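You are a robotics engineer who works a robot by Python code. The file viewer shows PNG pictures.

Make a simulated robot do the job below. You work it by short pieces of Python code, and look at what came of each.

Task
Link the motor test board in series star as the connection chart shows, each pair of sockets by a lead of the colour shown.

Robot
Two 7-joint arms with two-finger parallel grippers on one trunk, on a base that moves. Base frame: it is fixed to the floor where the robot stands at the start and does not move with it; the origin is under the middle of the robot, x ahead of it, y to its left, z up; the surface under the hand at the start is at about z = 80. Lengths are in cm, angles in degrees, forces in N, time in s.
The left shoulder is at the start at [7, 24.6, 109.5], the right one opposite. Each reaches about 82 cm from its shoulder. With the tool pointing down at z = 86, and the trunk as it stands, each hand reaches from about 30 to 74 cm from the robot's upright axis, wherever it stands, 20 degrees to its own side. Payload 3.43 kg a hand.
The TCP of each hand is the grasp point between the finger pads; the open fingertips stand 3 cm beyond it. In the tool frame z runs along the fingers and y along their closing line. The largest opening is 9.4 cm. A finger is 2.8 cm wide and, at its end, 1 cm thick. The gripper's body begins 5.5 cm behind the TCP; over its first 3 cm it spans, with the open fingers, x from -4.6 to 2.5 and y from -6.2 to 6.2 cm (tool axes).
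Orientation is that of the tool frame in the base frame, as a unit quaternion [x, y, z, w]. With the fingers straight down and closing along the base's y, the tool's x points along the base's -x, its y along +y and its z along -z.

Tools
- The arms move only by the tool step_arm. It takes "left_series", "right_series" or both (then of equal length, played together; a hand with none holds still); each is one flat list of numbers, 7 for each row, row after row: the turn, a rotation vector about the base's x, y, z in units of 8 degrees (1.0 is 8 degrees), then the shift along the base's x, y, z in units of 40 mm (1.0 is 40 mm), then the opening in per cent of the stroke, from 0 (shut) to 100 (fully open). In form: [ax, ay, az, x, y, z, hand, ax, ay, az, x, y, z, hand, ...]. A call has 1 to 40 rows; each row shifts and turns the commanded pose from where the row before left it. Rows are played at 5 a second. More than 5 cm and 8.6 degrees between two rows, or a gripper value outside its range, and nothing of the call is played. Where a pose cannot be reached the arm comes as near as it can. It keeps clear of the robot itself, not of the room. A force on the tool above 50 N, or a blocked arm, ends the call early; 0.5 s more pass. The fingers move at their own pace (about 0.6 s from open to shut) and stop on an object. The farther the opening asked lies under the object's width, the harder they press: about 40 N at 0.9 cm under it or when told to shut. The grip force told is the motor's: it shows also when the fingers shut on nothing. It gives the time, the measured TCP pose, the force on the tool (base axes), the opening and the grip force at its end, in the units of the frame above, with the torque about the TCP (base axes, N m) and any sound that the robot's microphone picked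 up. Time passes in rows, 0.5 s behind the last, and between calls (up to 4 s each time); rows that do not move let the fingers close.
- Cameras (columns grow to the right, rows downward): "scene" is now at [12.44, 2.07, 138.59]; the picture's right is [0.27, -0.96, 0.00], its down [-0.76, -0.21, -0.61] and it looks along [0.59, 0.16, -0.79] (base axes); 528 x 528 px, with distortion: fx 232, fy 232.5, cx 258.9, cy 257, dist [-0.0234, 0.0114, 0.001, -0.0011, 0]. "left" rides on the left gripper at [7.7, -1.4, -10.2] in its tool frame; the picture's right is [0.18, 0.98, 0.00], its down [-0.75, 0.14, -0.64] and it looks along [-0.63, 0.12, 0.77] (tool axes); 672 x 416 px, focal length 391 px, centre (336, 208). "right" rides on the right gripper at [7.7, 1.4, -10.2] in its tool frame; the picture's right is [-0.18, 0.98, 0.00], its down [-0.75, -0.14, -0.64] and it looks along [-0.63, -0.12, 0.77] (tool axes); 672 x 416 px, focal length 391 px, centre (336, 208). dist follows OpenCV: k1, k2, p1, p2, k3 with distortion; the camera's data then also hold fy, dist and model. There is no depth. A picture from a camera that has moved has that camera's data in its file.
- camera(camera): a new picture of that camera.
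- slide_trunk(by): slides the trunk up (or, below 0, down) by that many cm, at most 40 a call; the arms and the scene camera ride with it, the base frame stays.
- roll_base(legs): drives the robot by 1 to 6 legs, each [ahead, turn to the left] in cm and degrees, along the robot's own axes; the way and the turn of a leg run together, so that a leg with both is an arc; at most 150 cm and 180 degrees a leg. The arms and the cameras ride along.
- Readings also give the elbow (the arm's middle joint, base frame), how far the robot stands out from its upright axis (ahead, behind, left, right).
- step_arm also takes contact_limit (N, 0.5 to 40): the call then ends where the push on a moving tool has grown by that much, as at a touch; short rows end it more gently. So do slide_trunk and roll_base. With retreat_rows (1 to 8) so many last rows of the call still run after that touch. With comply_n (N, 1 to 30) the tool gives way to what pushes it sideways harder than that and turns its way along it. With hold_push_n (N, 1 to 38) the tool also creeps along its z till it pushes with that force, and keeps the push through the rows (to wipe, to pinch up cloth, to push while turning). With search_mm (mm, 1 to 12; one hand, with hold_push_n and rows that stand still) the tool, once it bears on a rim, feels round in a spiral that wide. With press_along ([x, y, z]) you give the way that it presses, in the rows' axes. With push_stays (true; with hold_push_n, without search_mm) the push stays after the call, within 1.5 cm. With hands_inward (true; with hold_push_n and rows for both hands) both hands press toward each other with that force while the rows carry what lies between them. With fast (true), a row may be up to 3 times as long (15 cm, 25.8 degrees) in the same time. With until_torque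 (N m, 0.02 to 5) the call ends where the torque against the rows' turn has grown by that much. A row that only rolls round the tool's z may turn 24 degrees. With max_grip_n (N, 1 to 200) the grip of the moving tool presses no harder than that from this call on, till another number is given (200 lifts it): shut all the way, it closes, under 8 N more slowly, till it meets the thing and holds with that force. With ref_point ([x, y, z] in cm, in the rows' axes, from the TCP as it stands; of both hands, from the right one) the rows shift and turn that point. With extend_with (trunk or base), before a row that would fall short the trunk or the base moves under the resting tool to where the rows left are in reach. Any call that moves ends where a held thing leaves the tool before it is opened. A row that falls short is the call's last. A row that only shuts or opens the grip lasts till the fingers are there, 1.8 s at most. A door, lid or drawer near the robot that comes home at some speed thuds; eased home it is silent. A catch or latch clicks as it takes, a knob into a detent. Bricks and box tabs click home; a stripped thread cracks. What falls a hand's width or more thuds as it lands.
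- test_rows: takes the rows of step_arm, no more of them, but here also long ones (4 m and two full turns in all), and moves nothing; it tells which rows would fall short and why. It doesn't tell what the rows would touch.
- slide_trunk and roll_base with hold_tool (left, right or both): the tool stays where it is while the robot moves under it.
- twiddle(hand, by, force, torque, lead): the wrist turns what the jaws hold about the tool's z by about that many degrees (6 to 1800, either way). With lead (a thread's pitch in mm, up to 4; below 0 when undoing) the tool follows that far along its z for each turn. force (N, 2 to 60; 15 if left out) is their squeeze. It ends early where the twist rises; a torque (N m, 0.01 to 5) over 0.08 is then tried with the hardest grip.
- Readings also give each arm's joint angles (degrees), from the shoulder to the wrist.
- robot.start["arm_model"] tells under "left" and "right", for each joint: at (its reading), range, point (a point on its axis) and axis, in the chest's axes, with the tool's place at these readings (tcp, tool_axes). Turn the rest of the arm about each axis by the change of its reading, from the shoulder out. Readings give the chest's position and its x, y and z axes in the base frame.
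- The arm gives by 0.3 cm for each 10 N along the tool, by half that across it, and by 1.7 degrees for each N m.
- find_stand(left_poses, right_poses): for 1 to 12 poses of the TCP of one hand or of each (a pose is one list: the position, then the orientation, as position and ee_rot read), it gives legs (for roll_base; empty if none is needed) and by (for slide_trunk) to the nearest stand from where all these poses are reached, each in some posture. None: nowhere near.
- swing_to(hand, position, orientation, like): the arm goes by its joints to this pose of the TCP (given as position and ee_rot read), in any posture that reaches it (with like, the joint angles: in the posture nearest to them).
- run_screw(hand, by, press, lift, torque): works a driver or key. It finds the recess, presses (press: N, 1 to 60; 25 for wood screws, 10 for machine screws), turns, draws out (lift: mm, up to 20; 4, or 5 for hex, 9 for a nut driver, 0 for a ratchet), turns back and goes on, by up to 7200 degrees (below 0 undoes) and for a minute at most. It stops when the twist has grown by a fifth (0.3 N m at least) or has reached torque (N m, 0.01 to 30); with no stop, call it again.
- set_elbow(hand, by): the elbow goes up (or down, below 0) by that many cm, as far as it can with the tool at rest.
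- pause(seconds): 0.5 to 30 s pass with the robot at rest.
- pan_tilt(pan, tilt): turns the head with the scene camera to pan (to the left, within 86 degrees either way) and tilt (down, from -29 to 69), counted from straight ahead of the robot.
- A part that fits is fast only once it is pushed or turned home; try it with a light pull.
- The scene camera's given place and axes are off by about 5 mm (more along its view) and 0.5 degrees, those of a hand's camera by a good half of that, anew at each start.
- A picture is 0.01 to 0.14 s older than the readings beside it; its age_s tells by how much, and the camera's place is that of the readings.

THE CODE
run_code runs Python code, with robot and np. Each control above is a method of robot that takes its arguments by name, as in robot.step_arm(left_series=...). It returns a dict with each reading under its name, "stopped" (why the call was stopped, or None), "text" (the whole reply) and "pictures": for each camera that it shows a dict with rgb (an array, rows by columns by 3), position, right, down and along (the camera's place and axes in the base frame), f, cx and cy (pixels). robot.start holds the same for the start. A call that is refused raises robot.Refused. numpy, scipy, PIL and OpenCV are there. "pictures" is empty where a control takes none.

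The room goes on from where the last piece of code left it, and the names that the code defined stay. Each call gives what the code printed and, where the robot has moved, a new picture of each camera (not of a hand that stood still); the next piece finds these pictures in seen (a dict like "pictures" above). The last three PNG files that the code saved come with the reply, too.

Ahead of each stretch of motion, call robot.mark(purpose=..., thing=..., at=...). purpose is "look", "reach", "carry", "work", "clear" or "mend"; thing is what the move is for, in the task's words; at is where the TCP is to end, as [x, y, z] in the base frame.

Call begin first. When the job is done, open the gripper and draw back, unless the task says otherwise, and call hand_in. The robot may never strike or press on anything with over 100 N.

Request:
begin()

```text
The code runs in /workdir/runs/start0.
time: 0.0
left_position: [37.37, 45.27, 106.75]
left_ee_rot: [0.0, 1.0, 0.0, 0.0]
left_contact_force: [-0.7, 0.3, 0.2]
left_torque: [0.02, 0.01, 0.01]
left_width: 9.41
left_finger_force: 0.1
left_joint angles: [169.6, -5.6, -40.0, 111.5, 33.5, -76.1, -22.9]
left_elbow: [14.52, 24.02, 137.77]
right_position: [28.96, 4.4, 116.52]
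right_ee_rot: [0.0, 1.0, 0.0, 0.0]
right_contact_force: [-0.3, 0.0, 0.5]
right_torque: [0.0, 0.02, -0.01]
right_width: 9.39
right_finger_force: 0.1
right_joint angles: [141.9, 13.8, 88.0, 100.0, 104.9, 112.0, -130.5]
right_elbow: [24.85, -28.44, 131.91]
trunk travel left (down, up): [-67.5, 16.5]
robot x, y, heading: [-0.06, -0.2, -0.1]
stands out: [42.8, 27.2, 51.4, 33.9]
chest position: [0.04, -0.0, 109.56]
chest axes: [[1.0, 0.0, -0.0001], [0.0, 1.0, -0.0001], [0.0001, 0.0001, 1.0]]
head pan, tilt: [15.4, 52.2]
at 0 s; pictures: scene, right, left
```

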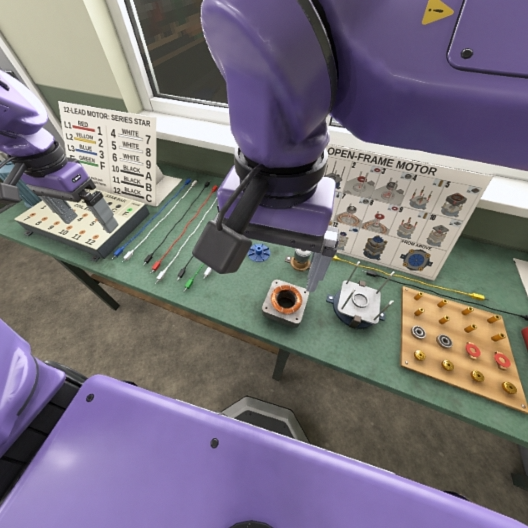

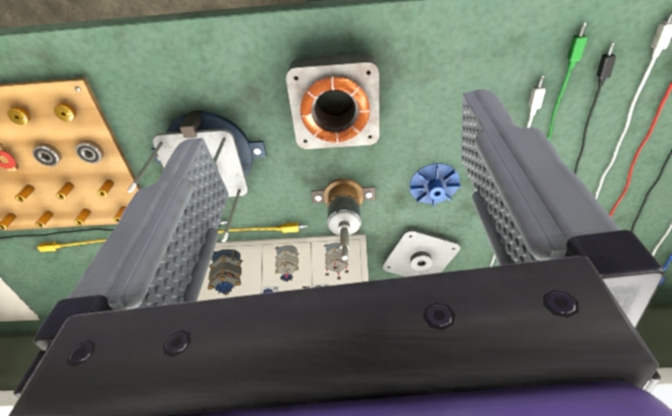

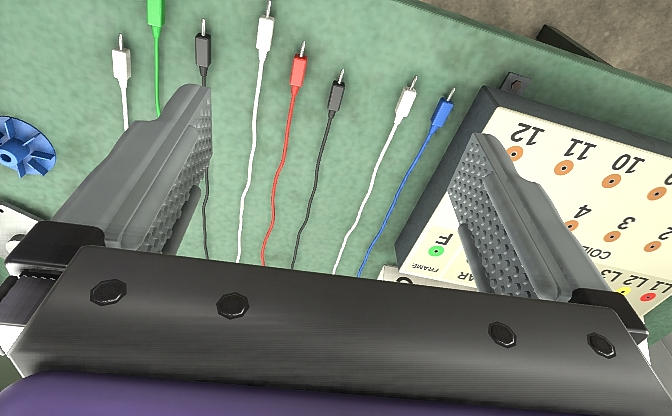

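```python
import numpy as np, cv2
from PIL import Image
S=robot.start
print(S.keys())
for k,p in S['pictures'].items():
    print(k,{a:(b if a!='rgb' else b.shape) for a,b in p.items()})
print(S['arm_model'])
def zoom(p,x0,y0,x1,y1,s,name):
    im=p['rgb'] if isinstance(p,dict) else p
    c=Image.fromarray(np.asarray(im,dtype=np.uint8)[y0:y1,x0:x1]).resize((int((x1-x0)*s),int((y1-y0)*s)),Image.LANCZOS); c.save(name)
zoom(S['pictures']['scene'],0,80,260,320,4,'a.png')
zoom(S['pictures']['scene'],260,120,528,420,3.5,'b.png')
```

```text
dict_keys(['stopped', 'text', 'time', 'left_position', 'left_ee_rot', 'left_contact_force', 'left_torque', 'left_width', 'left_finger_force', 'left_joint angles', 'left_elbow', 'right_position', 'right_ee_rot', 'right_contact_force', 'right_torque', 'right_width', 'right_finger_force', 'right_joint angles', 'right_elbow', 'trunk travel left (down, up)', 'robot x, y, heading', 'stands out', 'chest position', 'chest axes', 'head pan, tilt', 'pictures', 'arm_model'])
scene {'position': array([ 12.44,   2.07, 138.59]), 'right': array([ 2.658e-01, -9.640e-01,  1.000e-04]), 'down': array([-0.7622, -0.2102, -0.6123]), 'along': array([ 0.5903,  0.1627, -0.7906]), 'f': 232.0, 'cx': 258.9, 'cy': 257.0, 'fy': 232.5, 'dist': array([-0.0234,  0.0114,  0.001 , -0.0011,  0.    ]), 'model': 'radial', 'age_s': 0.044, 'rgb': (528, 528, 3)}
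right {'position': array([ 21.22,   5.91, 126.66]), 'right': array([0.1851, 0.9828, 0.0013]), 'down': array([ 0.7537, -0.1428,  0.6416]), 'along': array([ 0.6307, -0.1178, -0.767 ]), 'f': 391.1, 'cx': 336.0, 'cy': 208.0, 'age_s': 0.043, 'rgb': (416, 672, 3)}
left {'position': array([ 29.71,  43.75, 117.06]), 'right': array([-0.1849,  0.9827,  0.    ]), 'down': array([0.7539, 0.1419, 0.6415]), 'along': array([ 0.6305,  0.1186, -0.7671]), 'f': 391.1, 'cx': 336.0, 'cy': 208.0, 'age_s': 0.024, 'rgb': (416, 672, 3)}
{'left': {'at': [169.6, -5.61, -39.97, 111.51, 33.52, -76.1, -22.94], 'range': [[-66.0, 170.0], [-23.0, 147.0], [-147.0, 147.0], [2.0, 144.0], [-164.0, 164.0], [-164.0, 164.0], [-172.0, 172.0]], 'point': [[6.99, 17.69, 0.01], [6.99, 24.62, 0.01], [8.55, 23.77, 8.51], [14.46, 23.68, 28.13], [22.7, 30.85, 26.14], [37.39, 45.2, 16.36], [37.4, 45.2, 10.86]], 'axis': [[0.0, -1.0, -0.0001], [-0.9836, 0.0, 0.1804], [-0.1796, 0.0979, -0.9789], [-0.6183, 0.7627, 0.1897], [-0.646, -0.6307, 0.43], [0.3373, -0.7975, 0.5003], [-0.0004, -0.0001, 1.0]], 'slides': [False, False, False, False, False, False, False], 'tcp': [37.4, 45.2, -2.64], 'tool_axes': [[-1.0, 0.0, -0.0004], [0.0, 1.0, 0.0001], [0.0004, 0.0001, -1.0]]}, 'right': {'at': [141.91, 13.84, 88.03, 99.98, 104.88, 112.03, -130.5], 'range': [[-66.0, 170.0], [-23.0, 147.0], [-147.0, 147.0], [2.0, 144.0], [-164.0, 164.0], [-164.0, 164.0], [-172.0, 172.0]], 'point': [[6.99, -17.72, 0.01], [6.99, -24.64, 0.0], [12.19, -26.72, 6.64], [24.85, -28.69, 22.63], [27.41, -18.22, 25.29], [28.96, 4.46, 26.02], [28.96, 4.47, 20.52]], 'axis': [[0.0, -1.0, -0.0001], [0.7872, 0.0001, -0.6168], [0.5988, -0.2393, 0.7643], [-0.7816, 0.0334, 0.6229], [0.0681, 0.9972, 0.0321], [-0.6586, 0.5627, -0.4996], [0.0, 0.001, -1.0]], 'slides': [False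, False, False, False, False, False, False], 'tcp': [28.96, 4.48, 7.02], 'tool_axes': [[-1.0, -0.0003, 0.0], [-0.0003, 1.0, 0.001], [0.0, 0.001, -1.0]]}}
at 0 s; pictures: a.png, b.png
```

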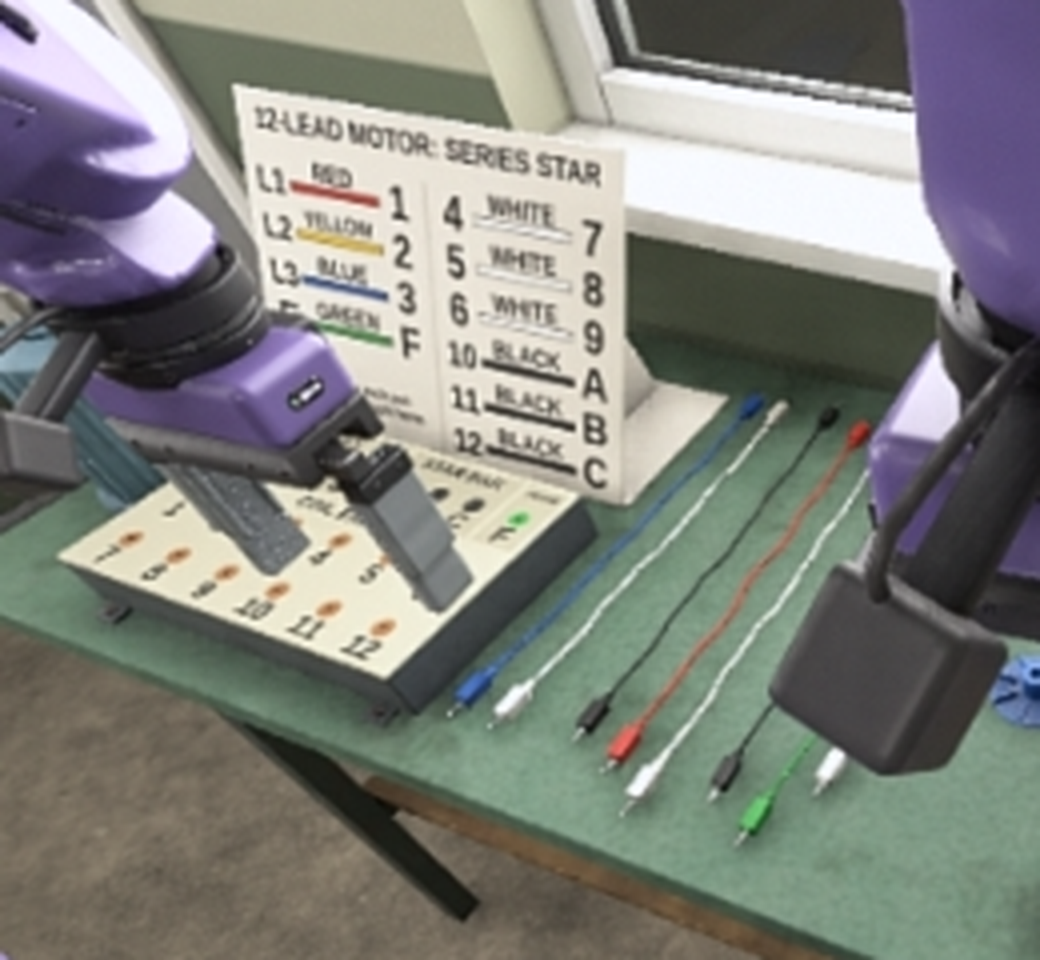

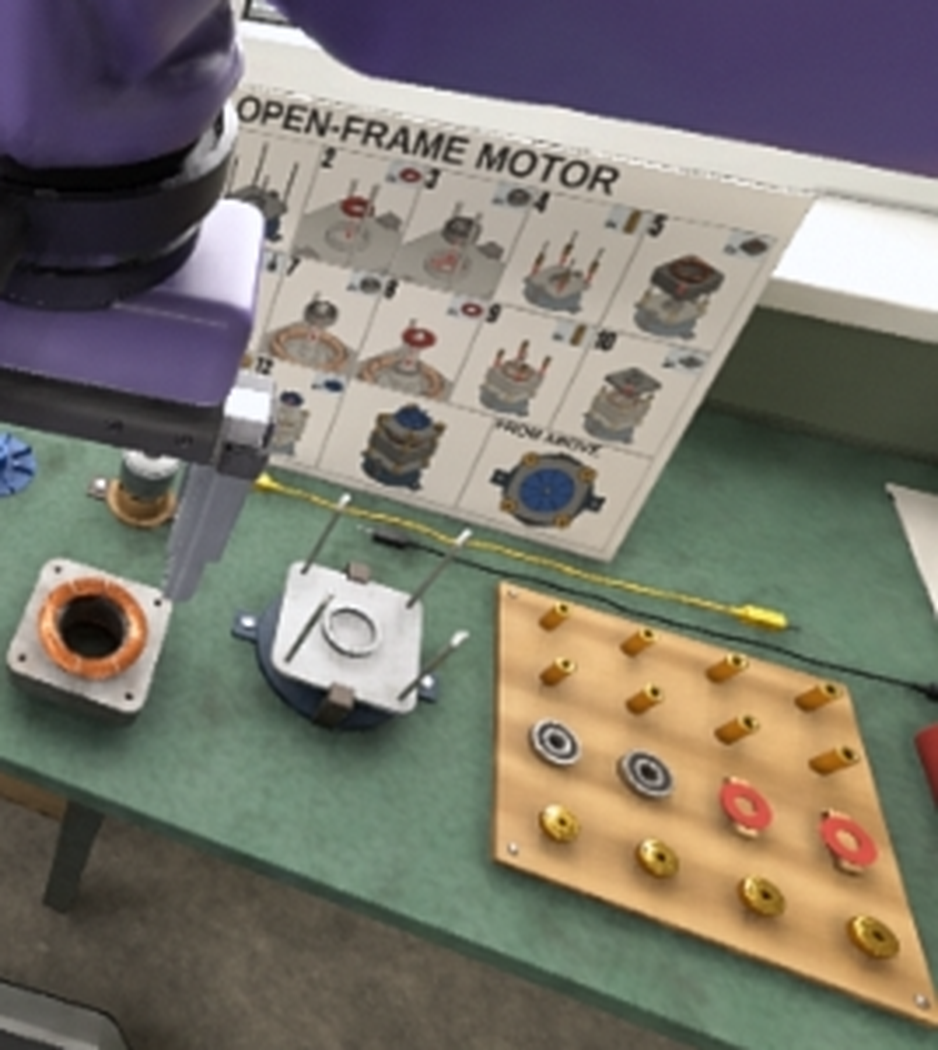

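```python
from scipy.spatial.transform import Rotation as Rot
def ray(p,u,v):
    f=p['f']; fy=p.get('fy',f)
    if 'dist' in p:
        K=np.array([[f,0,p['cx']],[0,fy,p['cy']],[0,0,1.]])
        x,y=cv2.undistortPoints(np.array([[[u,v]]],float),K,np.array(p['dist'],float))[0,0]
    else:
        x=(u-p['cx'])/f; y=(v-p['cy'])/fy
    d=np.array(p['along'])+x*np.array(p['right'])+y*np.array(p['down'])
    return np.array(p['position'],float),d/np.linalg.norm(d)
def onz(p,u,v,z):
    o,d=ray(p,u,v); return o+d*(z-o[2])/d[2]
def proj(p,X):
    X=np.atleast_2d(np.array(X,float))-p['position']
    c=np.stack([X@p['right'],X@p['down'],X@p['along']],1)
    x=c[:,0]/c[:,2]; y=c[:,1]/c[:,2]
    if 'dist' in p:
        k1,k2,p1,p2,k3=p['dist']; r2=x*x+y*y; k=1+k1*r2+k2*r2*r2+k3*r2**3
        x,y=x*k+2*p1*x*y+p2*(r2+2*x*x), y*k+p1*(r2+2*y*y)+2*p2*x*y
    return np.stack([x*p['f']+p['cx'],y*p.get('fy',p['f'])+p['cy']],1)
def tri(obs):
    A=np.zeros((3,3));b=np.zeros(3)
    for p,u,v in obs:
        o,d=ray(p,u,v); M=np.eye(3)-np.outer(d,d); A+=M; b+=M@o
    X=np.linalg.solve(A,b)
    return X,[np.round(proj(p,X)[0]-[u,v],1) for p,u,v in obs]
def ortho(p,x0,x1,y0,y1,z,s,name=None,grid=5):
    # top view: up = +x, left = +y
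    xs=np.arange(x1,x0,-1/s); ys=np.arange(y1,y0,-1/s)
    XX,YY=np.meshgrid(xs,ys,indexing='ij')
    P=np.stack([XX.ravel(),YY.ravel(),np.full(XX.size,z)],1)
    uv=proj(p,P).astype(np.float32)
    behind=((P-p['position'])@p['along'])<=0
    uv[behind]=-10
    im=cv2.remap(np.ascontiguousarray(p['rgb']).astype(np.uint8),uv[:,0].reshape(XX.shape),uv[:,1].reshape(XX.shape),cv2.INTER_CUBIC)
    if grid:
        ov=im.copy()
        for x in np.arange(np.ceil(x0/grid)*grid,x1,grid):
            r=int(round((x1-x)*s)); cv2.line(ov,(0,r),(im.shape[1],r),(255,0,255),1); cv2.putText(im,'%g'%x,(2,r-2),0,0.45,(255,255,0),1); cv2.putText(ov,'%g'%x,(2,r-2),0,0.45,(255,255,0),1)
        for y in np.arange(np.ceil(y0/grid)*grid,y1,grid):
            c=int(round((y1-y)*s)); cv2.line(ov,(c,0),(c,im.shape[0]),(255,0,255),1); cv2.putText(im,'%g'%y,(c+2,12),0,0.45,(255,255,0),1); cv2.putText(ov,'%g'%y,(c+2,12),0,0.45,(255,255,0),1)
        im=(0.65*im+0.35*ov).astype(np.uint8)
    if name: Image.fromarray(im).save(name)
    return im
P0=S['pictures']
ortho(P0['scene'],20,90,-70,110,80,7,'a.png',10)
ortho(P0['left'],25,75,20,90,80.5,14,'b.png',5)
ortho(P0['right'],25,80,-40,50,80.5,12,'c.png',5)
```

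```text
at 0 s; pictures: a.png, b.png, c.png
```

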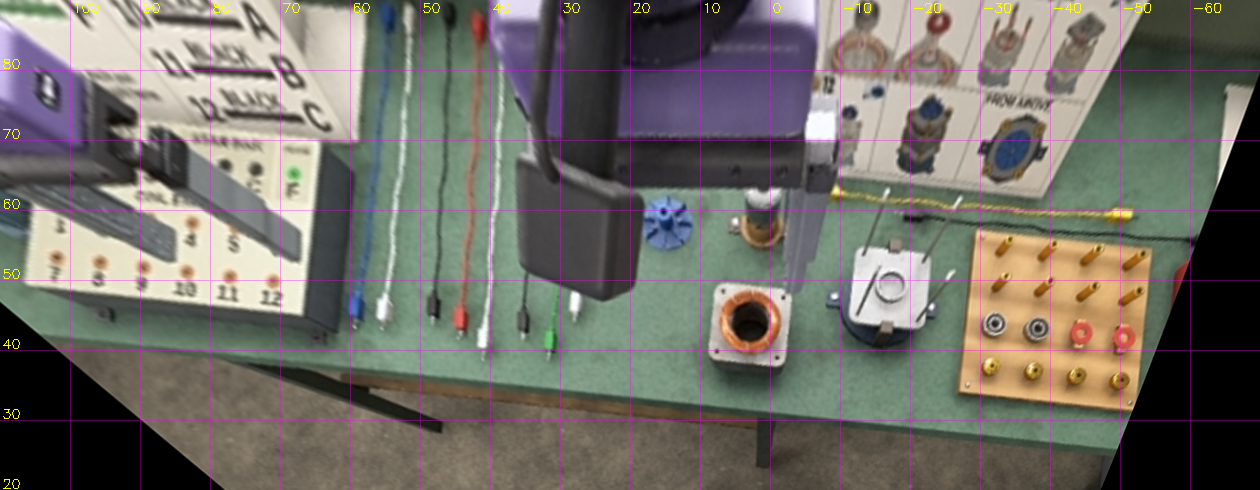

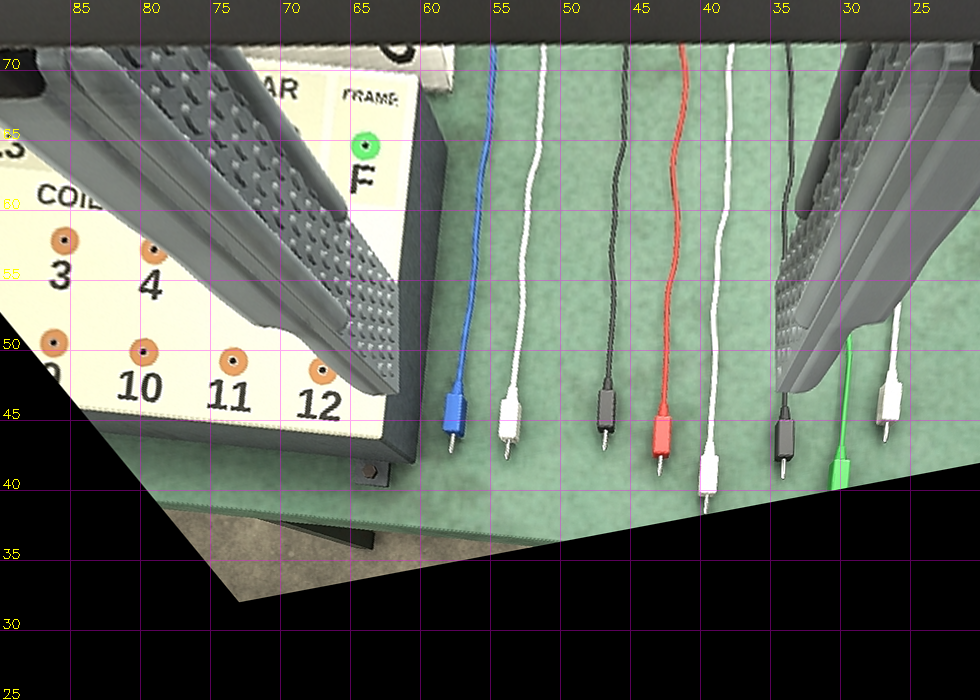

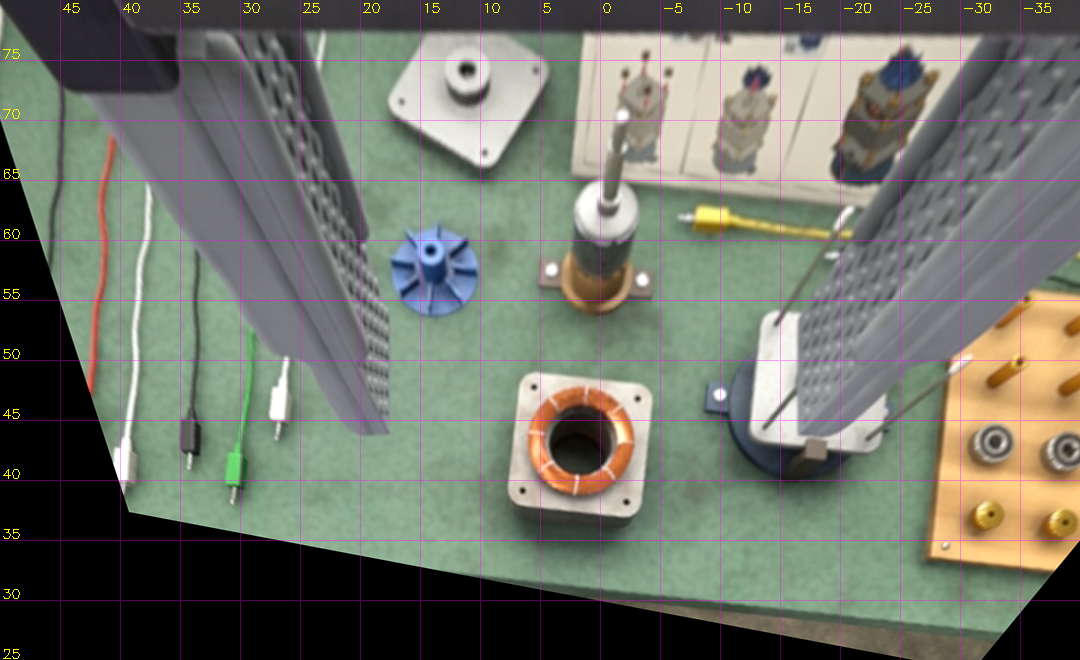

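```python
def avgpic(cam,n=6):
    ps=[robot.camera(camera=cam)['pictures'][cam] for i in range(n)]
    p=dict(ps[-1]); p['rgb']=np.mean([q['rgb'].astype(float) for q in ps],0).round().astype(np.uint8); return p
pl=avgpic('left',4); pr=avgpic('right',4)
zoom(pl,230,0,480,150,5,'a.png')
zoom(pl,400,60,672,330,4,'b.png')
zoom(pl,0,20,260,300,4,'c.png')
```

```text
at 0 s; pictures: a.png, b.png, c.png
```

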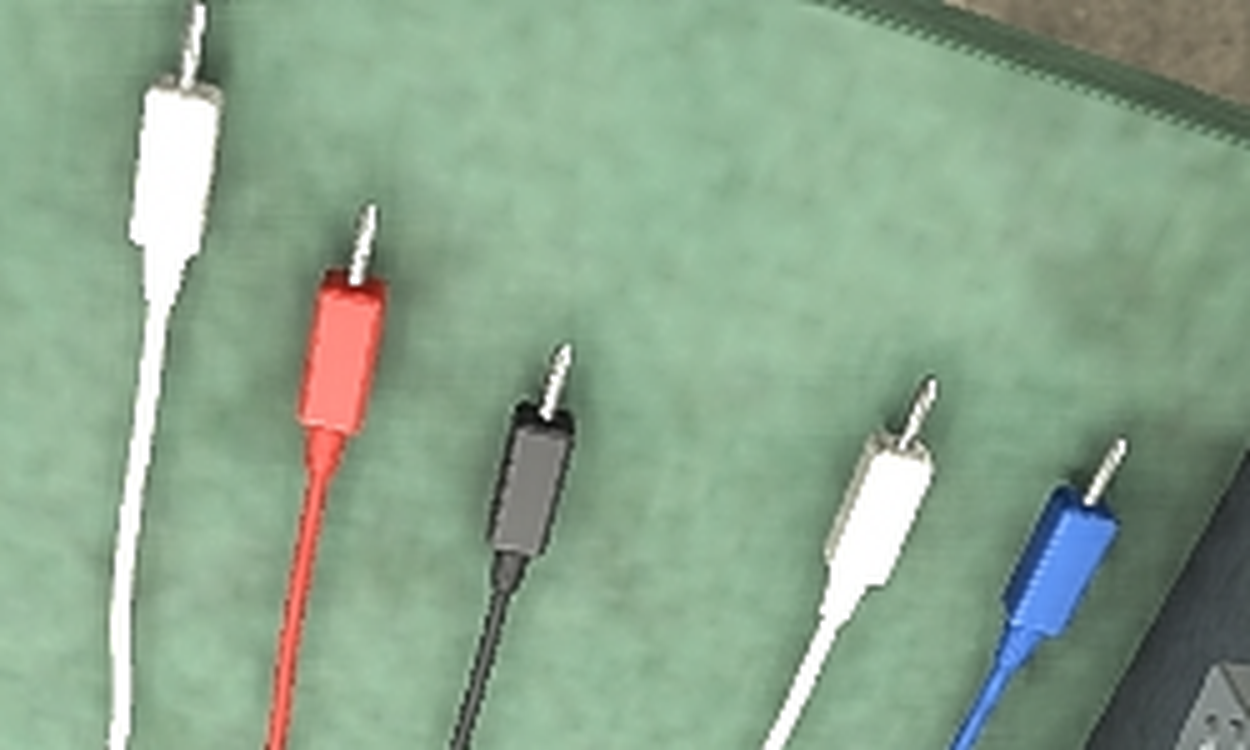

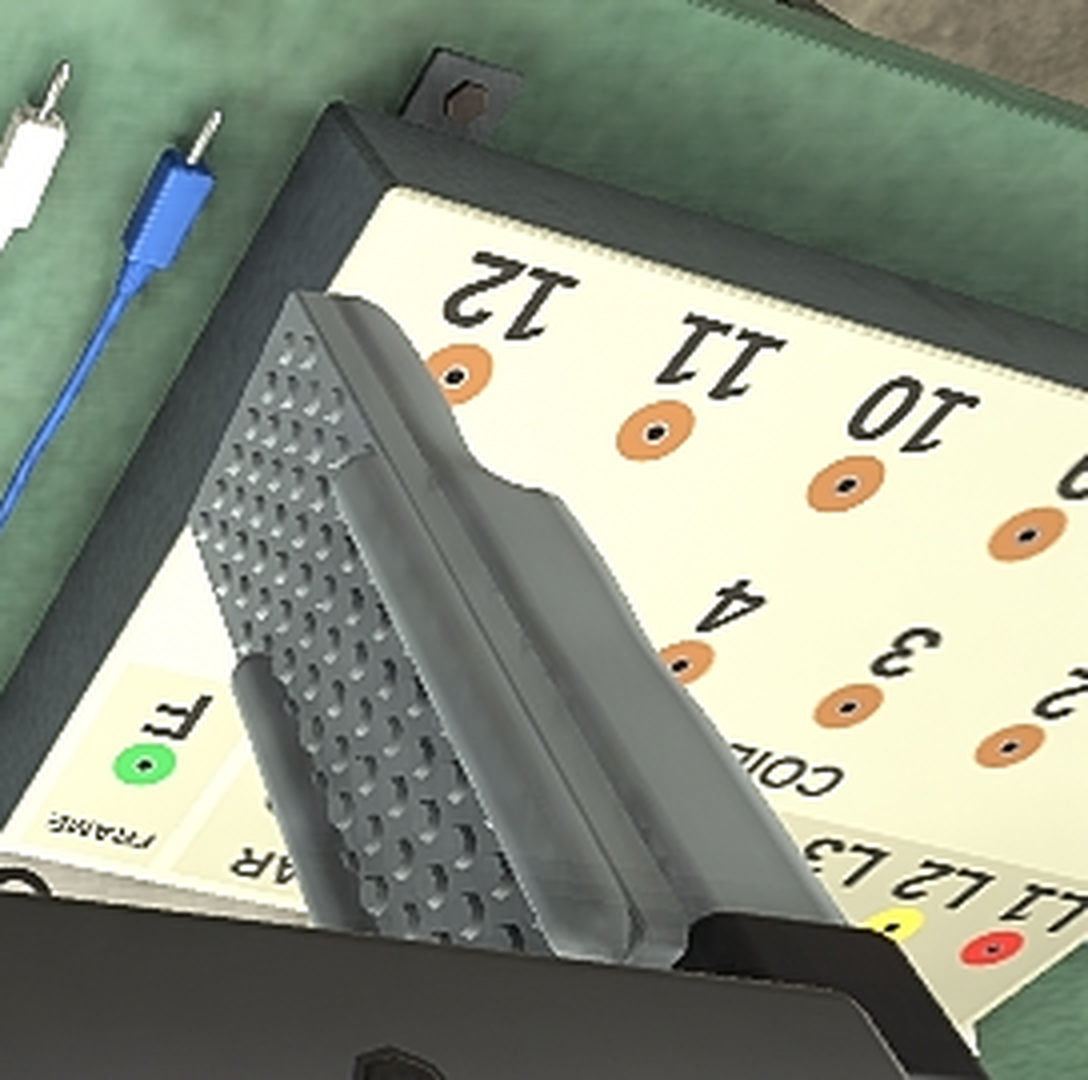

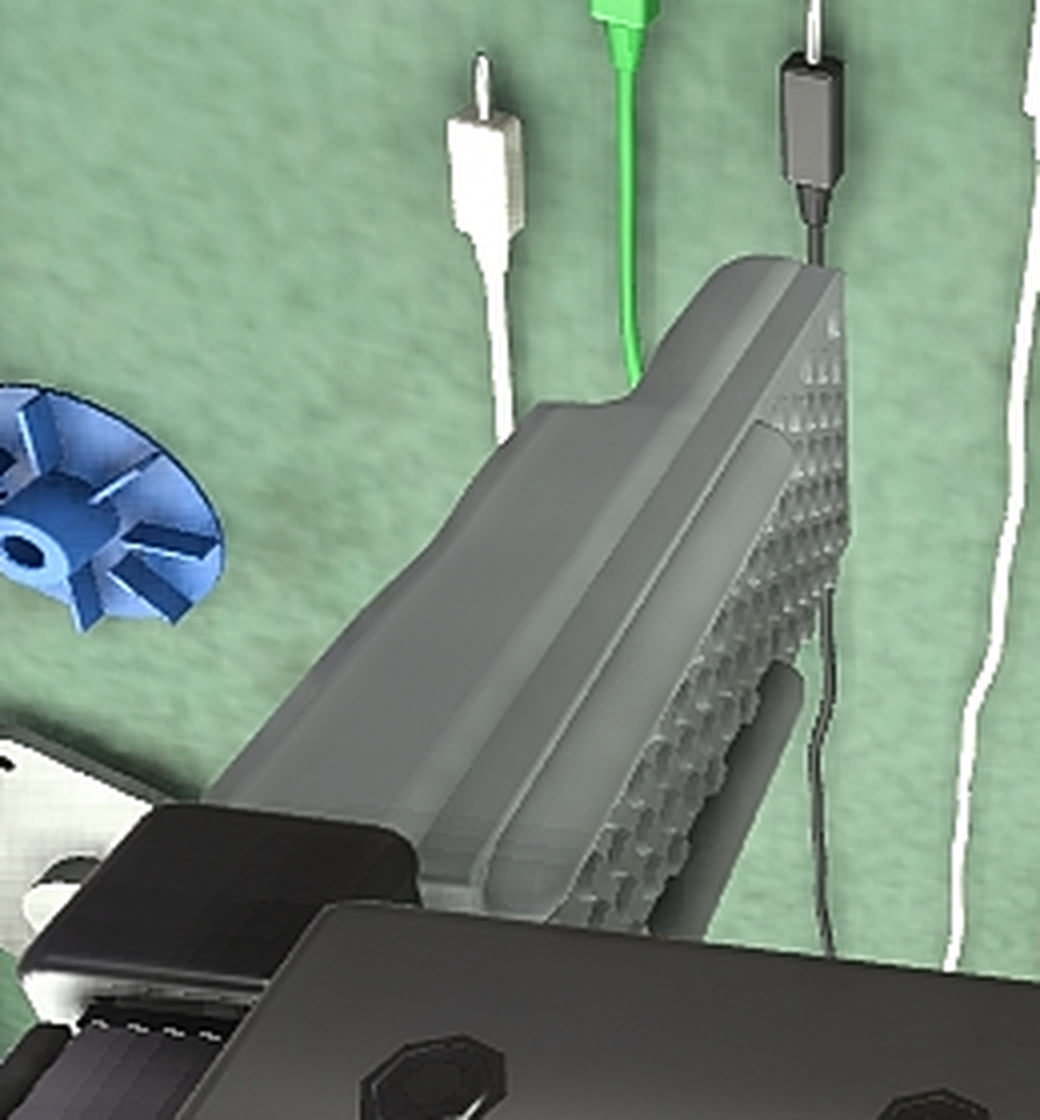

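```python
def toolR(q): return Rot.from_quat(q).as_matrix()
def to_tool(r,h,X): return (np.array(X)-np.array(r[h+'_position']))@toolR(r[h+'_ee_rot'])
def ray_plane_tool(p,r,h,u,v,y):
    o,d=ray(p,u,v); R=toolR(r[h+'_ee_rot']); o=(o-r[h+'_position'])@R; d=d@R
    return o+d*(y-o[1])/d[1]
for nm,(u,v) in dict(t1=(400+290/4,60+292/4),t2=(400+190/4,60+520/4),ridge1=(400+335/4,60+470/4),ridge2=(400+250/4,60+655/4),base=(400+555/4,60+960/4)).items():
    print(nm,ray_plane_tool(pl,S,'left',u,v,4.7).round(2))
for nm,(u,v) in dict(t1=(842/4,20+272/4),t2=(850/4,20+535/4)).items():
    print(nm,ray_plane_tool(pl,S,'left',u,v,-4.7).round(2))
for nm,(u,v,z) in dict(tip=(230+372/5,205/5,80.6),f0=(230+357/5,282/5,80.6),tl=(230+322/5,292/5,81.2),tr=(230+380/5,298/5,81.2),bl=(230+300/5,422/5,81.2),br=(230+352/5,432/5,81.2),sr=(230+318/5,480/5,80.6)).items():
    print(nm,onz(pl,u-.4,v-.4,z).round(2))
robot.mark(purpose='look',thing='motor test board and connection chart',at=[37.4,45.3,106.8])
r=robot.pan_tilt(pan=45,tilt=38); ps1=avgpic('scene',5)
zoom(ps1,100,100,400,380,3.5,'a.png')
robot.mark(purpose='look',thing='yellow and black leads',at=[29,4.4,116.5])
r=robot.pan_tilt(pan=-35,tilt=48); ps2=avgpic('scene',5)
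zoom(ps2,60,60,460,400,2.8,'b.png')
print(r['text'])
```

```text
t1 [1.63 4.7  2.44]
t2 [-0.95  4.7   2.32]
ridge1 [1.14 4.7  0.31]
ridge2 [-0.8   4.7   0.12]
base [ 0.96  4.7  -4.52]
t1 [ 1.59 -4.7   2.45]
t2 [-1.13 -4.7   2.57]
tip [41.01 42.96 80.6 ]
f0 [42.41 42.87 80.6 ]
tl [42.5  42.29 81.2 ]
tr [42.41 43.33 81.2 ]
bl [44.99 42.16 81.2 ]
br [45.   43.15 81.2 ]
sr [46.34 42.61 80.6 ]
time: 3.3
left_position: [37.37, 45.27, 106.75]
left_ee_rot: [0.0, 1.0, 0.0, 0.0]
left_contact_force: [-0.9, -0.6, -1.0]
left_torque: [0.05, 0.0, -0.02]
left_width: 9.41
left_finger_force: 0.0
left_joint angles: [169.6, -5.6, -40.0, 111.5, 33.5, -76.1, -22.9]
left_elbow: [14.52, 24.02, 137.77]
right_position: [28.96, 4.4, 116.52]
right_ee_rot: [0.0, 1.0, 0.0, 0.0]
right_contact_force: [-0.1, 0.8, -0.1]
right_torque: [-0.03, 0.0, -0.01]
right_width: 9.39
right_finger_force: 0.0
right_joint angles: [141.9, 13.8, 88.0, 100.0, 104.9, 112.0, -130.5]
right_elbow: [24.85, -28.44, 131.91]
trunk travel left (down, up): [-67.5, 16.5]
robot x, y, heading: [-0.06, -0.2, -0.1]
stands out: [42.8, 27.2, 51.4, 33.9]
chest position: [0.04, -0.0, 109.56]
chest axes: [[1.0, 0.0, -0.0001], [0.0, 1.0, -0.0001], [0.0001, 0.0001, 1.0]]
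head pan, tilt: [-35.0, 48.0]
at 3 s; pictures: scene, a.png, b.png
```

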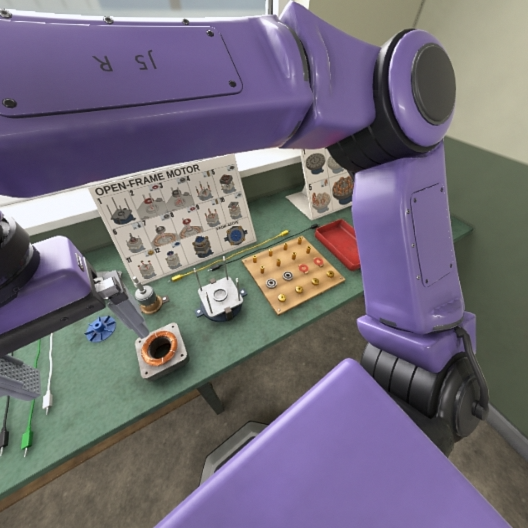

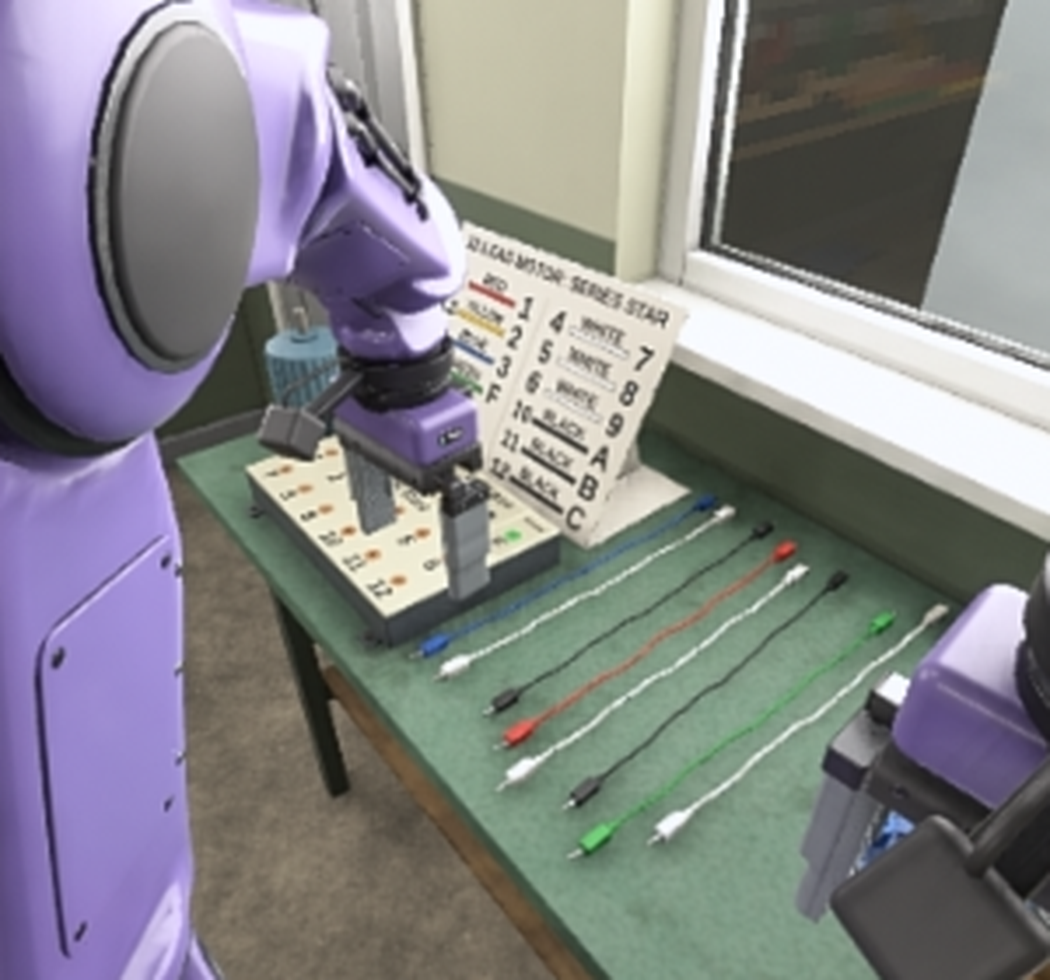

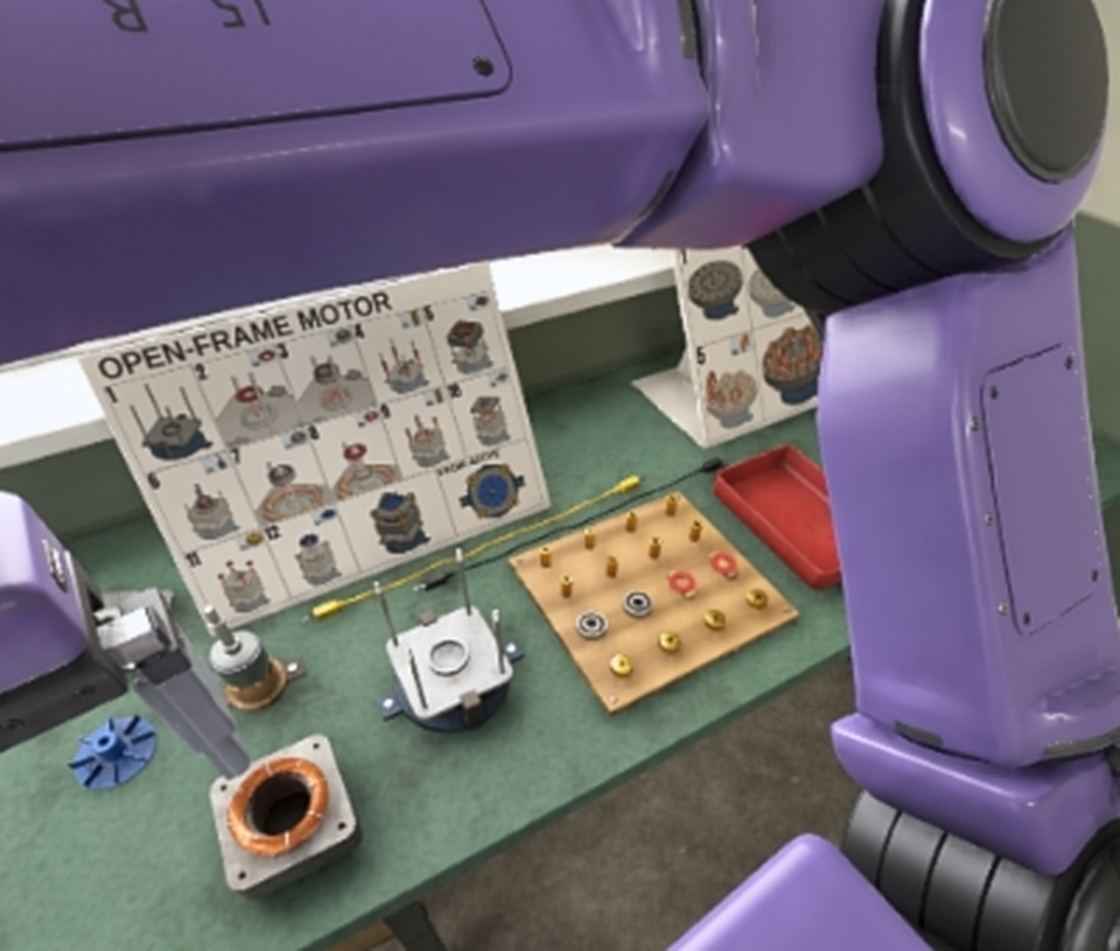

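```python
ortho(ps1,25,105,0,125,80.5,9,'a.png',10)
ortho(ps2,15,100,-110,20,80.5,9,'b.png',10)
# board height by triangulation: sockets 12, 11,10, F
s0=P0['scene']
for nm,a,b in [('12',(384/4-.4,80+627/4-.4),(400+456/4-.4,60+376/4-.4)),('11',(329/4-.4,80+608/4-.4),(400+656/4-.4,60+432/4-.4)),('10',(277/4-.4,80+591/4-.4),(400+847/4-.4,60+485/4-.4)),('9',(228/4-.4,80+573/4-.4),(400+1028/4-.4,60+536/4-.4)),('F',(518/4-.4,80+519/4-.4),(400+144/4-.4,60+765/4-.4)),
   ('red',(625/4-.4,80+745/4-.4),(230+342/5-.4,355/5-.4)),('blue',(474/4-.4,80+687/4-.4),(230+1062/5-.4,565/5-.4))]:
    print(nm,tri([(s0,*a),(pl,*b)]))
print(ps1['position'],ps2['position'])
```

```text
12 (array([45.52194226, 63.1021744 , 86.66004591]), [array([-0.2,  0.3]), array([-0.7,  1.3])])
11 (array([45.74769375, 67.94319306, 87.22967787]), [array([-0.2,  0.3]), array([-0.7,  1. ])])
10 (array([46.12335349, 72.9702404 , 87.43812434]), [array([-0.1,  0.1]), array([-0.5,  0.6])])
9 (array([46.49629114, 77.75480017, 87.7952415 ]), [array([-0.2,  0.2]), array([-0.8,  0.8])])
F (array([59.22981453, 60.73431368, 86.40488222]), [array([-0. ,  0.5]), array([-0.1,  1.4])])
red (array([43.32935704, 42.80061083, 81.82994927]), [array([-0., -0.]), array([-0.,  0.])])
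blue (array([44.74503392, 56.91106877, 82.32861318]), [array([-0.2,  0.3]), array([-0.6,  1.2])])
[ 11.33   6.3  140.65] [ 11.67  -4.63 139.17]
at 3 s; pictures: a.png, b.png
```

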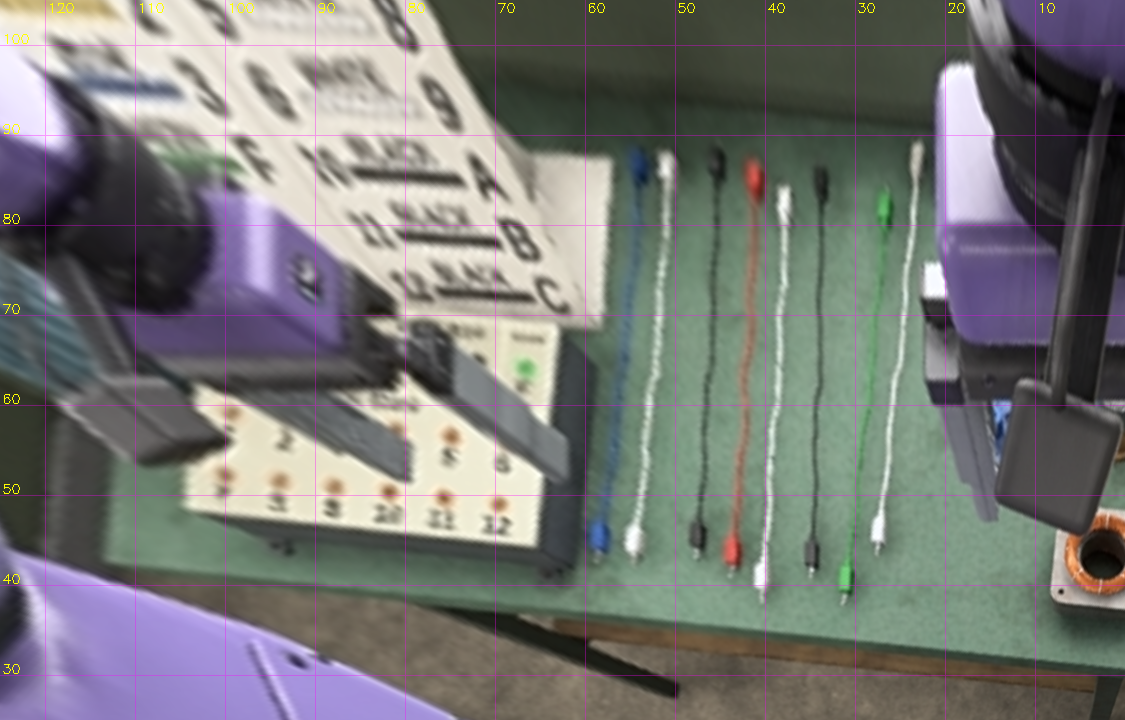

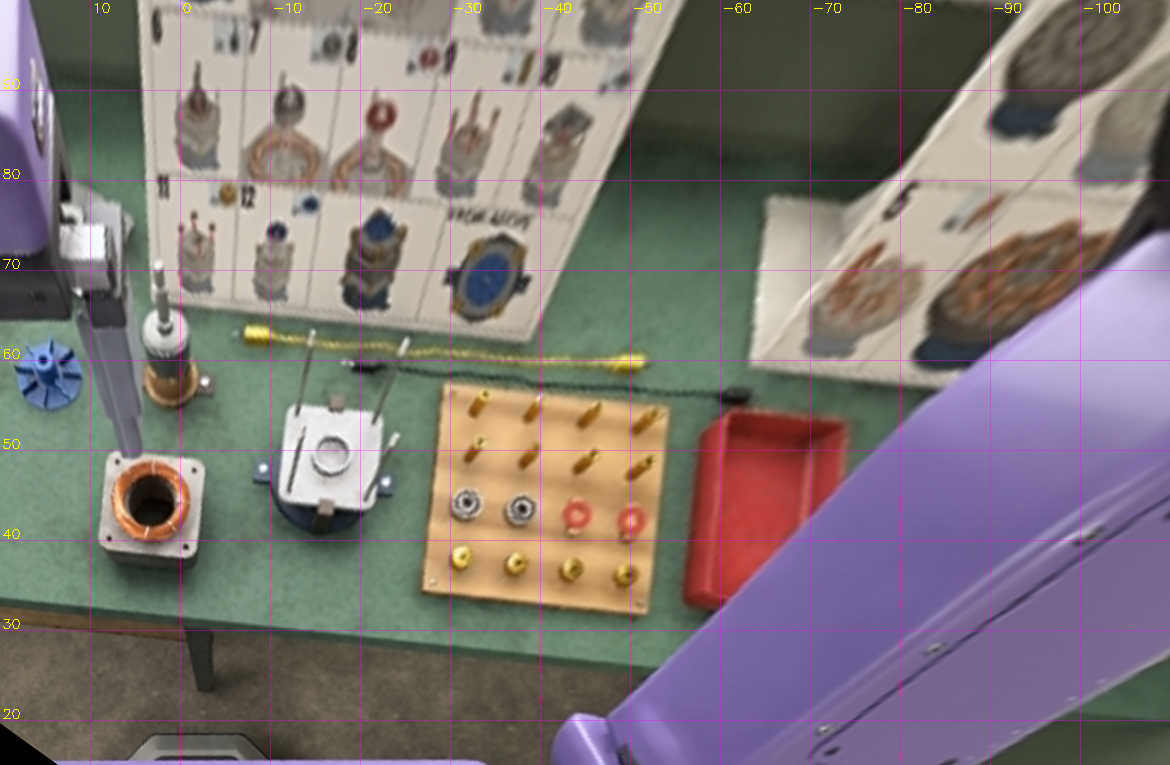

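```python
AM=S['arm_model']
def rotm(ax,a):
    x,y,z=ax; c=np.cos(a); s=np.sin(a); C=1-c
    return np.array([[c+x*x*C,x*y*C-z*s,x*z*C+y*s],[y*x*C+z*s,c+y*y*C,y*z*C-x*s],[z*x*C-y*s,z*y*C+x*s,c+z*z*C]])
MD={h:dict(at=np.array(AM[h]['at']),rng=np.array(AM[h]['range']),pt=np.array(AM[h]['point']),ax=np.array(AM[h]['axis'])/np.linalg.norm(AM[h]['axis'],axis=1)[:,None],tcp=np.array(AM[h]['tcp']),R=np.array(AM[h]['tool_axes']).T) for h in ('left','right')}
def fk(h,q):
    m=MD[h]; R=np.eye(3); t=np.zeros(3); pts=np.zeros((7,3)); axs=np.zeros((7,3))
    d=np.radians(np.array(q)-m['at'])
    for i in range(7):
        pts[i]=R@m['pt'][i]+t; axs[i]=R@m['ax'][i]
        Ri=rotm(m['ax'][i],d[i]); t=t+R@(m['pt'][i]-Ri@m['pt'][i]); R=R@Ri
    return R@m['tcp']+t,R@m['R'],pts,axs
for h in ('left','right'):
    p,R,pts,axs=fk(h,[0,0,0,0,0,0,0]); print(h,p.round(1)); print(R.round(2)); print(pts.round(1)); print(axs.round(2))
def logR(R):
    return Rot.from_matrix(R).as_rotvec()
def ik(h,p,R,q0,it=80,pref=None,margin=4):
    m=MD[h]; q=np.array(q0,float); lo=m['rng'][:,0]+margin; hi=m['rng'][:,1]-margin
    q=np.clip(q,lo,hi)
    for k in range(it):
        pp,RR,pts,axs=fk(h,q)
        e=np.r_[p-pp,20*logR(R@RR.T)]
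        J=np.vstack([np.cross(axs,pp-pts).T,20*axs.T])
        if np.linalg.norm(e)<0.02 and (pref is None or k>12): break
        n=np.linalg.norm(e)
        if n>8: e=e*8/n
        act=np.ones(7)
        for rep in range(3):
            Ja=J*act
            Ji=Ja.T@np.linalg.inv(Ja@Ja.T+1.0*np.eye(6))
            dq=Ji@e
            if pref is not None and k<12:
                dq=dq+(np.diag(act)-Ji@Ja)@(np.radians(pref-q)*0.2)
            qn=q+np.degrees(dq); bad=((qn<lo)&(dq<0))|((qn>hi)&(dq>0))
            if not (bad&(act>0)).any(): break
            act[bad]=0
        q=np.clip(qn,lo,hi)
    pp,RR,pts,axs=fk(h,q)
    return q,np.linalg.norm(np.r_[p-pp,20*logR(R@RR.T)])
print(robot.find_stand(left_poses=[[50,80,92,0,1,0,0]],right_poses=[[50,60,92,0,1,0,0]]))
```

```text
left [  7.   24.6 -81.4]
[[-1. -0.  0.]
 [-0.  1.  0.]
 [-0.  0. -1.]]
[[  7.   17.7   0. ]
 [  7.   24.6   0. ]
 [  7.   24.6  -8.7]
 [  4.   24.6 -28.9]
 [  7.   24.6 -39.6]
 [  7.   24.6 -62.4]
 [  7.   24.6 -67.9]]
[[ 0.   -1.   -0.  ]
 [ 1.    0.    0.  ]
 [-0.   -0.    1.  ]
 [-0.    1.    0.  ]
 [-0.   -0.    1.  ]
 [ 0.   -0.87  0.5 ]
 [-0.   -0.    1.  ]]
right [  7.  -24.6 -81.4]
[[-1. -0.  0.]
 [-0.  1.  0.]
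 [-0.  0. -1.]]
[[  7.  -17.7   0. ]
 [  7.  -24.6   0. ]
 [  7.  -24.6  -8.7]
 [  4.  -24.6 -28.9]
 [  7.  -24.6 -39.6]
 [  7.  -24.6 -62.4]
 [  7.  -24.6 -67.9]]
[[ 0.   -1.   -0.  ]
 [-1.    0.   -0.  ]
 [ 0.    0.   -1.  ]
 [-0.    1.    0.  ]
 [ 0.    0.   -1.  ]
 [ 0.   -0.87 -0.5 ]
 [ 0.    0.   -1.  ]]
{'stopped': None, 'text': 'legs: [[0.0, 71.6], [47.43, 0.0], [0.0, -71.6]]\nby: 0.0', 'legs': [[0.0, 71.6], [47.43, 0.0], [0.0, -71.6]], 'by': 0.0, 'pictures': {}}
at 3 s; pictures: scene
```

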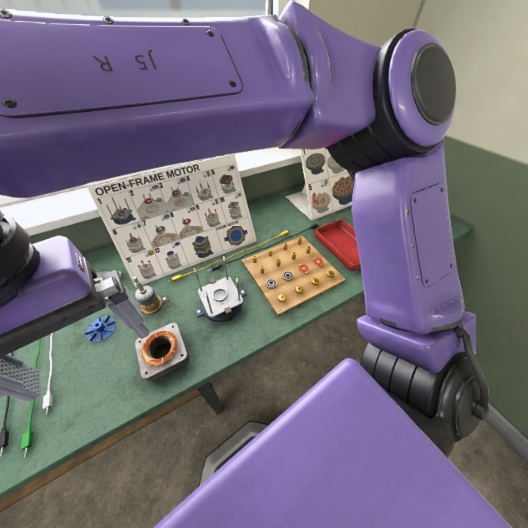

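```python
Z=np.array([0,0,1.])
def unit(v): v=np.array(v,float); return v/np.linalg.norm(v)
def dirv(deg): return np.array([np.cos(np.radians(deg)),np.sin(np.radians(deg)),0])
def Rtool(a,u,th):
    t=np.radians(th); z=np.cos(t)*a-np.sin(t)*u; x=np.sin(t)*a+np.cos(t)*u
    return np.stack([x,np.cross(z,x),z],1)
def Ftool(th,up=0.45,ahead=1.6):
    t=np.radians(th); a=np.array([np.sin(t),0,np.cos(t)]); u=np.array([np.cos(t),0,-np.sin(t)])
    return np.array([-1.35,0,3.0])+up*u+ahead*a
def pose_pick(F,yaw,th):
    R=Rtool(dirv(yaw),Z,th); return np.array(F)-R@Ftool(th),R
def pose_ins(F,uyaw,th):
    R=Rtool(-Z,dirv(uyaw),th); return np.array(F)-R@Ftool(th),R
def quat(R): return Rot.from_matrix(R).as_quat()
def Rz(d): return rotm(Z,np.radians(d))
def rel(pose,stand):
    bx,by,hd,dz=stand; R=Rz(hd).T
    return R@(pose[0]-[bx,by,dz]),R@pose[1]
def pl7(pose): return [float(v) for v in np.r_[pose[0],quat(pose[1])]]
for stand in [(12,50,-6,0),(12,50,-6,12),(18,50,-6,0),(18,50,-6,12)]:
  for h in ('left','right'):
    for th in (30,38):
      out=[]
      for y in (27,40,57):
        P=rel(pose_pick([42.5,y,81],176,th),stand)
        r=robot.find_stand(**{h+'_poses':[pl7(P)]})
        out.append((r.get('legs'),r.get('by')))
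      print(stand,h,th,out)
```

```text
(12, 50, -6, 0) left 30 [([[0.0, -63.4], [16.77, 0.0], [0.0, 63.4]], 0.0), ([[0.0, -45.0], [10.61, 0.0], [0.0, 45.0]], 0.0), ([], 0.0)]
(12, 50, -6, 0) left 38 [([[0.0, -63.4], [16.77, 0.0], [0.0, 63.4]], 0.0), ([[7.5, 0.0]], 0.0), ([], 0.0)]
(12, 50, -6, 0) right 30 [([], 0.0), ([], -10.0), ([[0.0, 45.0], [10.61, 0.0], [0.0, -45.0]], 0.0)]
(12, 50, -6, 0) right 38 [([], 0.0), ([], 0.0), ([[0.0, 15.0]], 0.0)]
(12, 50, -6, 12) left 30 [([[0.0, -45.0], [10.61, 0.0], [0.0, 30.0]], -10.0), ([[0.0, -45.0], [10.61, 0.0], [0.0, 45.0]], -10.0), ([], -10.0)]
(12, 50, -6, 12) left 38 [([[0.0, -63.4], [16.77, 0.0], [0.0, 63.4]], -10.0), ([[0.0, -45.0], [10.61, 0.0], [0.0, 45.0]], 0.0), ([], 0.0)]
(12, 50, -6, 12) right 30 [([], -10.0), ([[7.5, 0.0]], 0.0), ([[0.0, 45.0], [10.61, 0.0], [0.0, -45.0]], -10.0)]
(12, 50, -6, 12) right 38 [([], -10.0), ([], -10.0), ([[0.0, 45.0], [10.61, 0.0], [0.0, -45.0]], -10.0)]
(18, 50, -6, 0) left 30 [([[0.0, -45.0], [10.61, 0.0], [0.0, 45.0]], -10.0), ([], -10.0), ([], 0.0)]
(18, 50, -6, 0) left 38 [([[0.0, -45.0], [10.61, 0.0], [0.0, 45.0]], 0.0), ([], 0.0), ([], 0.0)]
(18, 50, -6, 0) right 30 [([], 0.0), ([], 0.0), ([[7.5, 0.0]], 0.0)]
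(18, 50, -6, 0) right 38 [([], 0.0), ([], 0.0), ([], -10.0)]
(18, 50, -6, 12) left 30 [([[0.0, -45.0], [10.61, 0.0], [0.0, 45.0]], -20.0), ([[0.0, -45.0], [10.61, 0.0], [0.0, 45.0]], 0.0), ([], 0.0)]
(18, 50, -6, 12) left 38 [([[0.0, -63.4], [16.77, 0.0], [0.0, 63.4]], 0.0), ([[7.5, 0.0]], 0.0), ([], 0.0)]
(18, 50, -6, 12) right 30 [([], 0.0), ([], -10.0), ([[0.0, 45.0], [10.61, 0.0], [0.0, -45.0]], 0.0)]
(18, 50, -6, 12) right 38 [([], 0.0), ([], 0.0), ([], -20.0)]
at 3 s; pictures: scene
```

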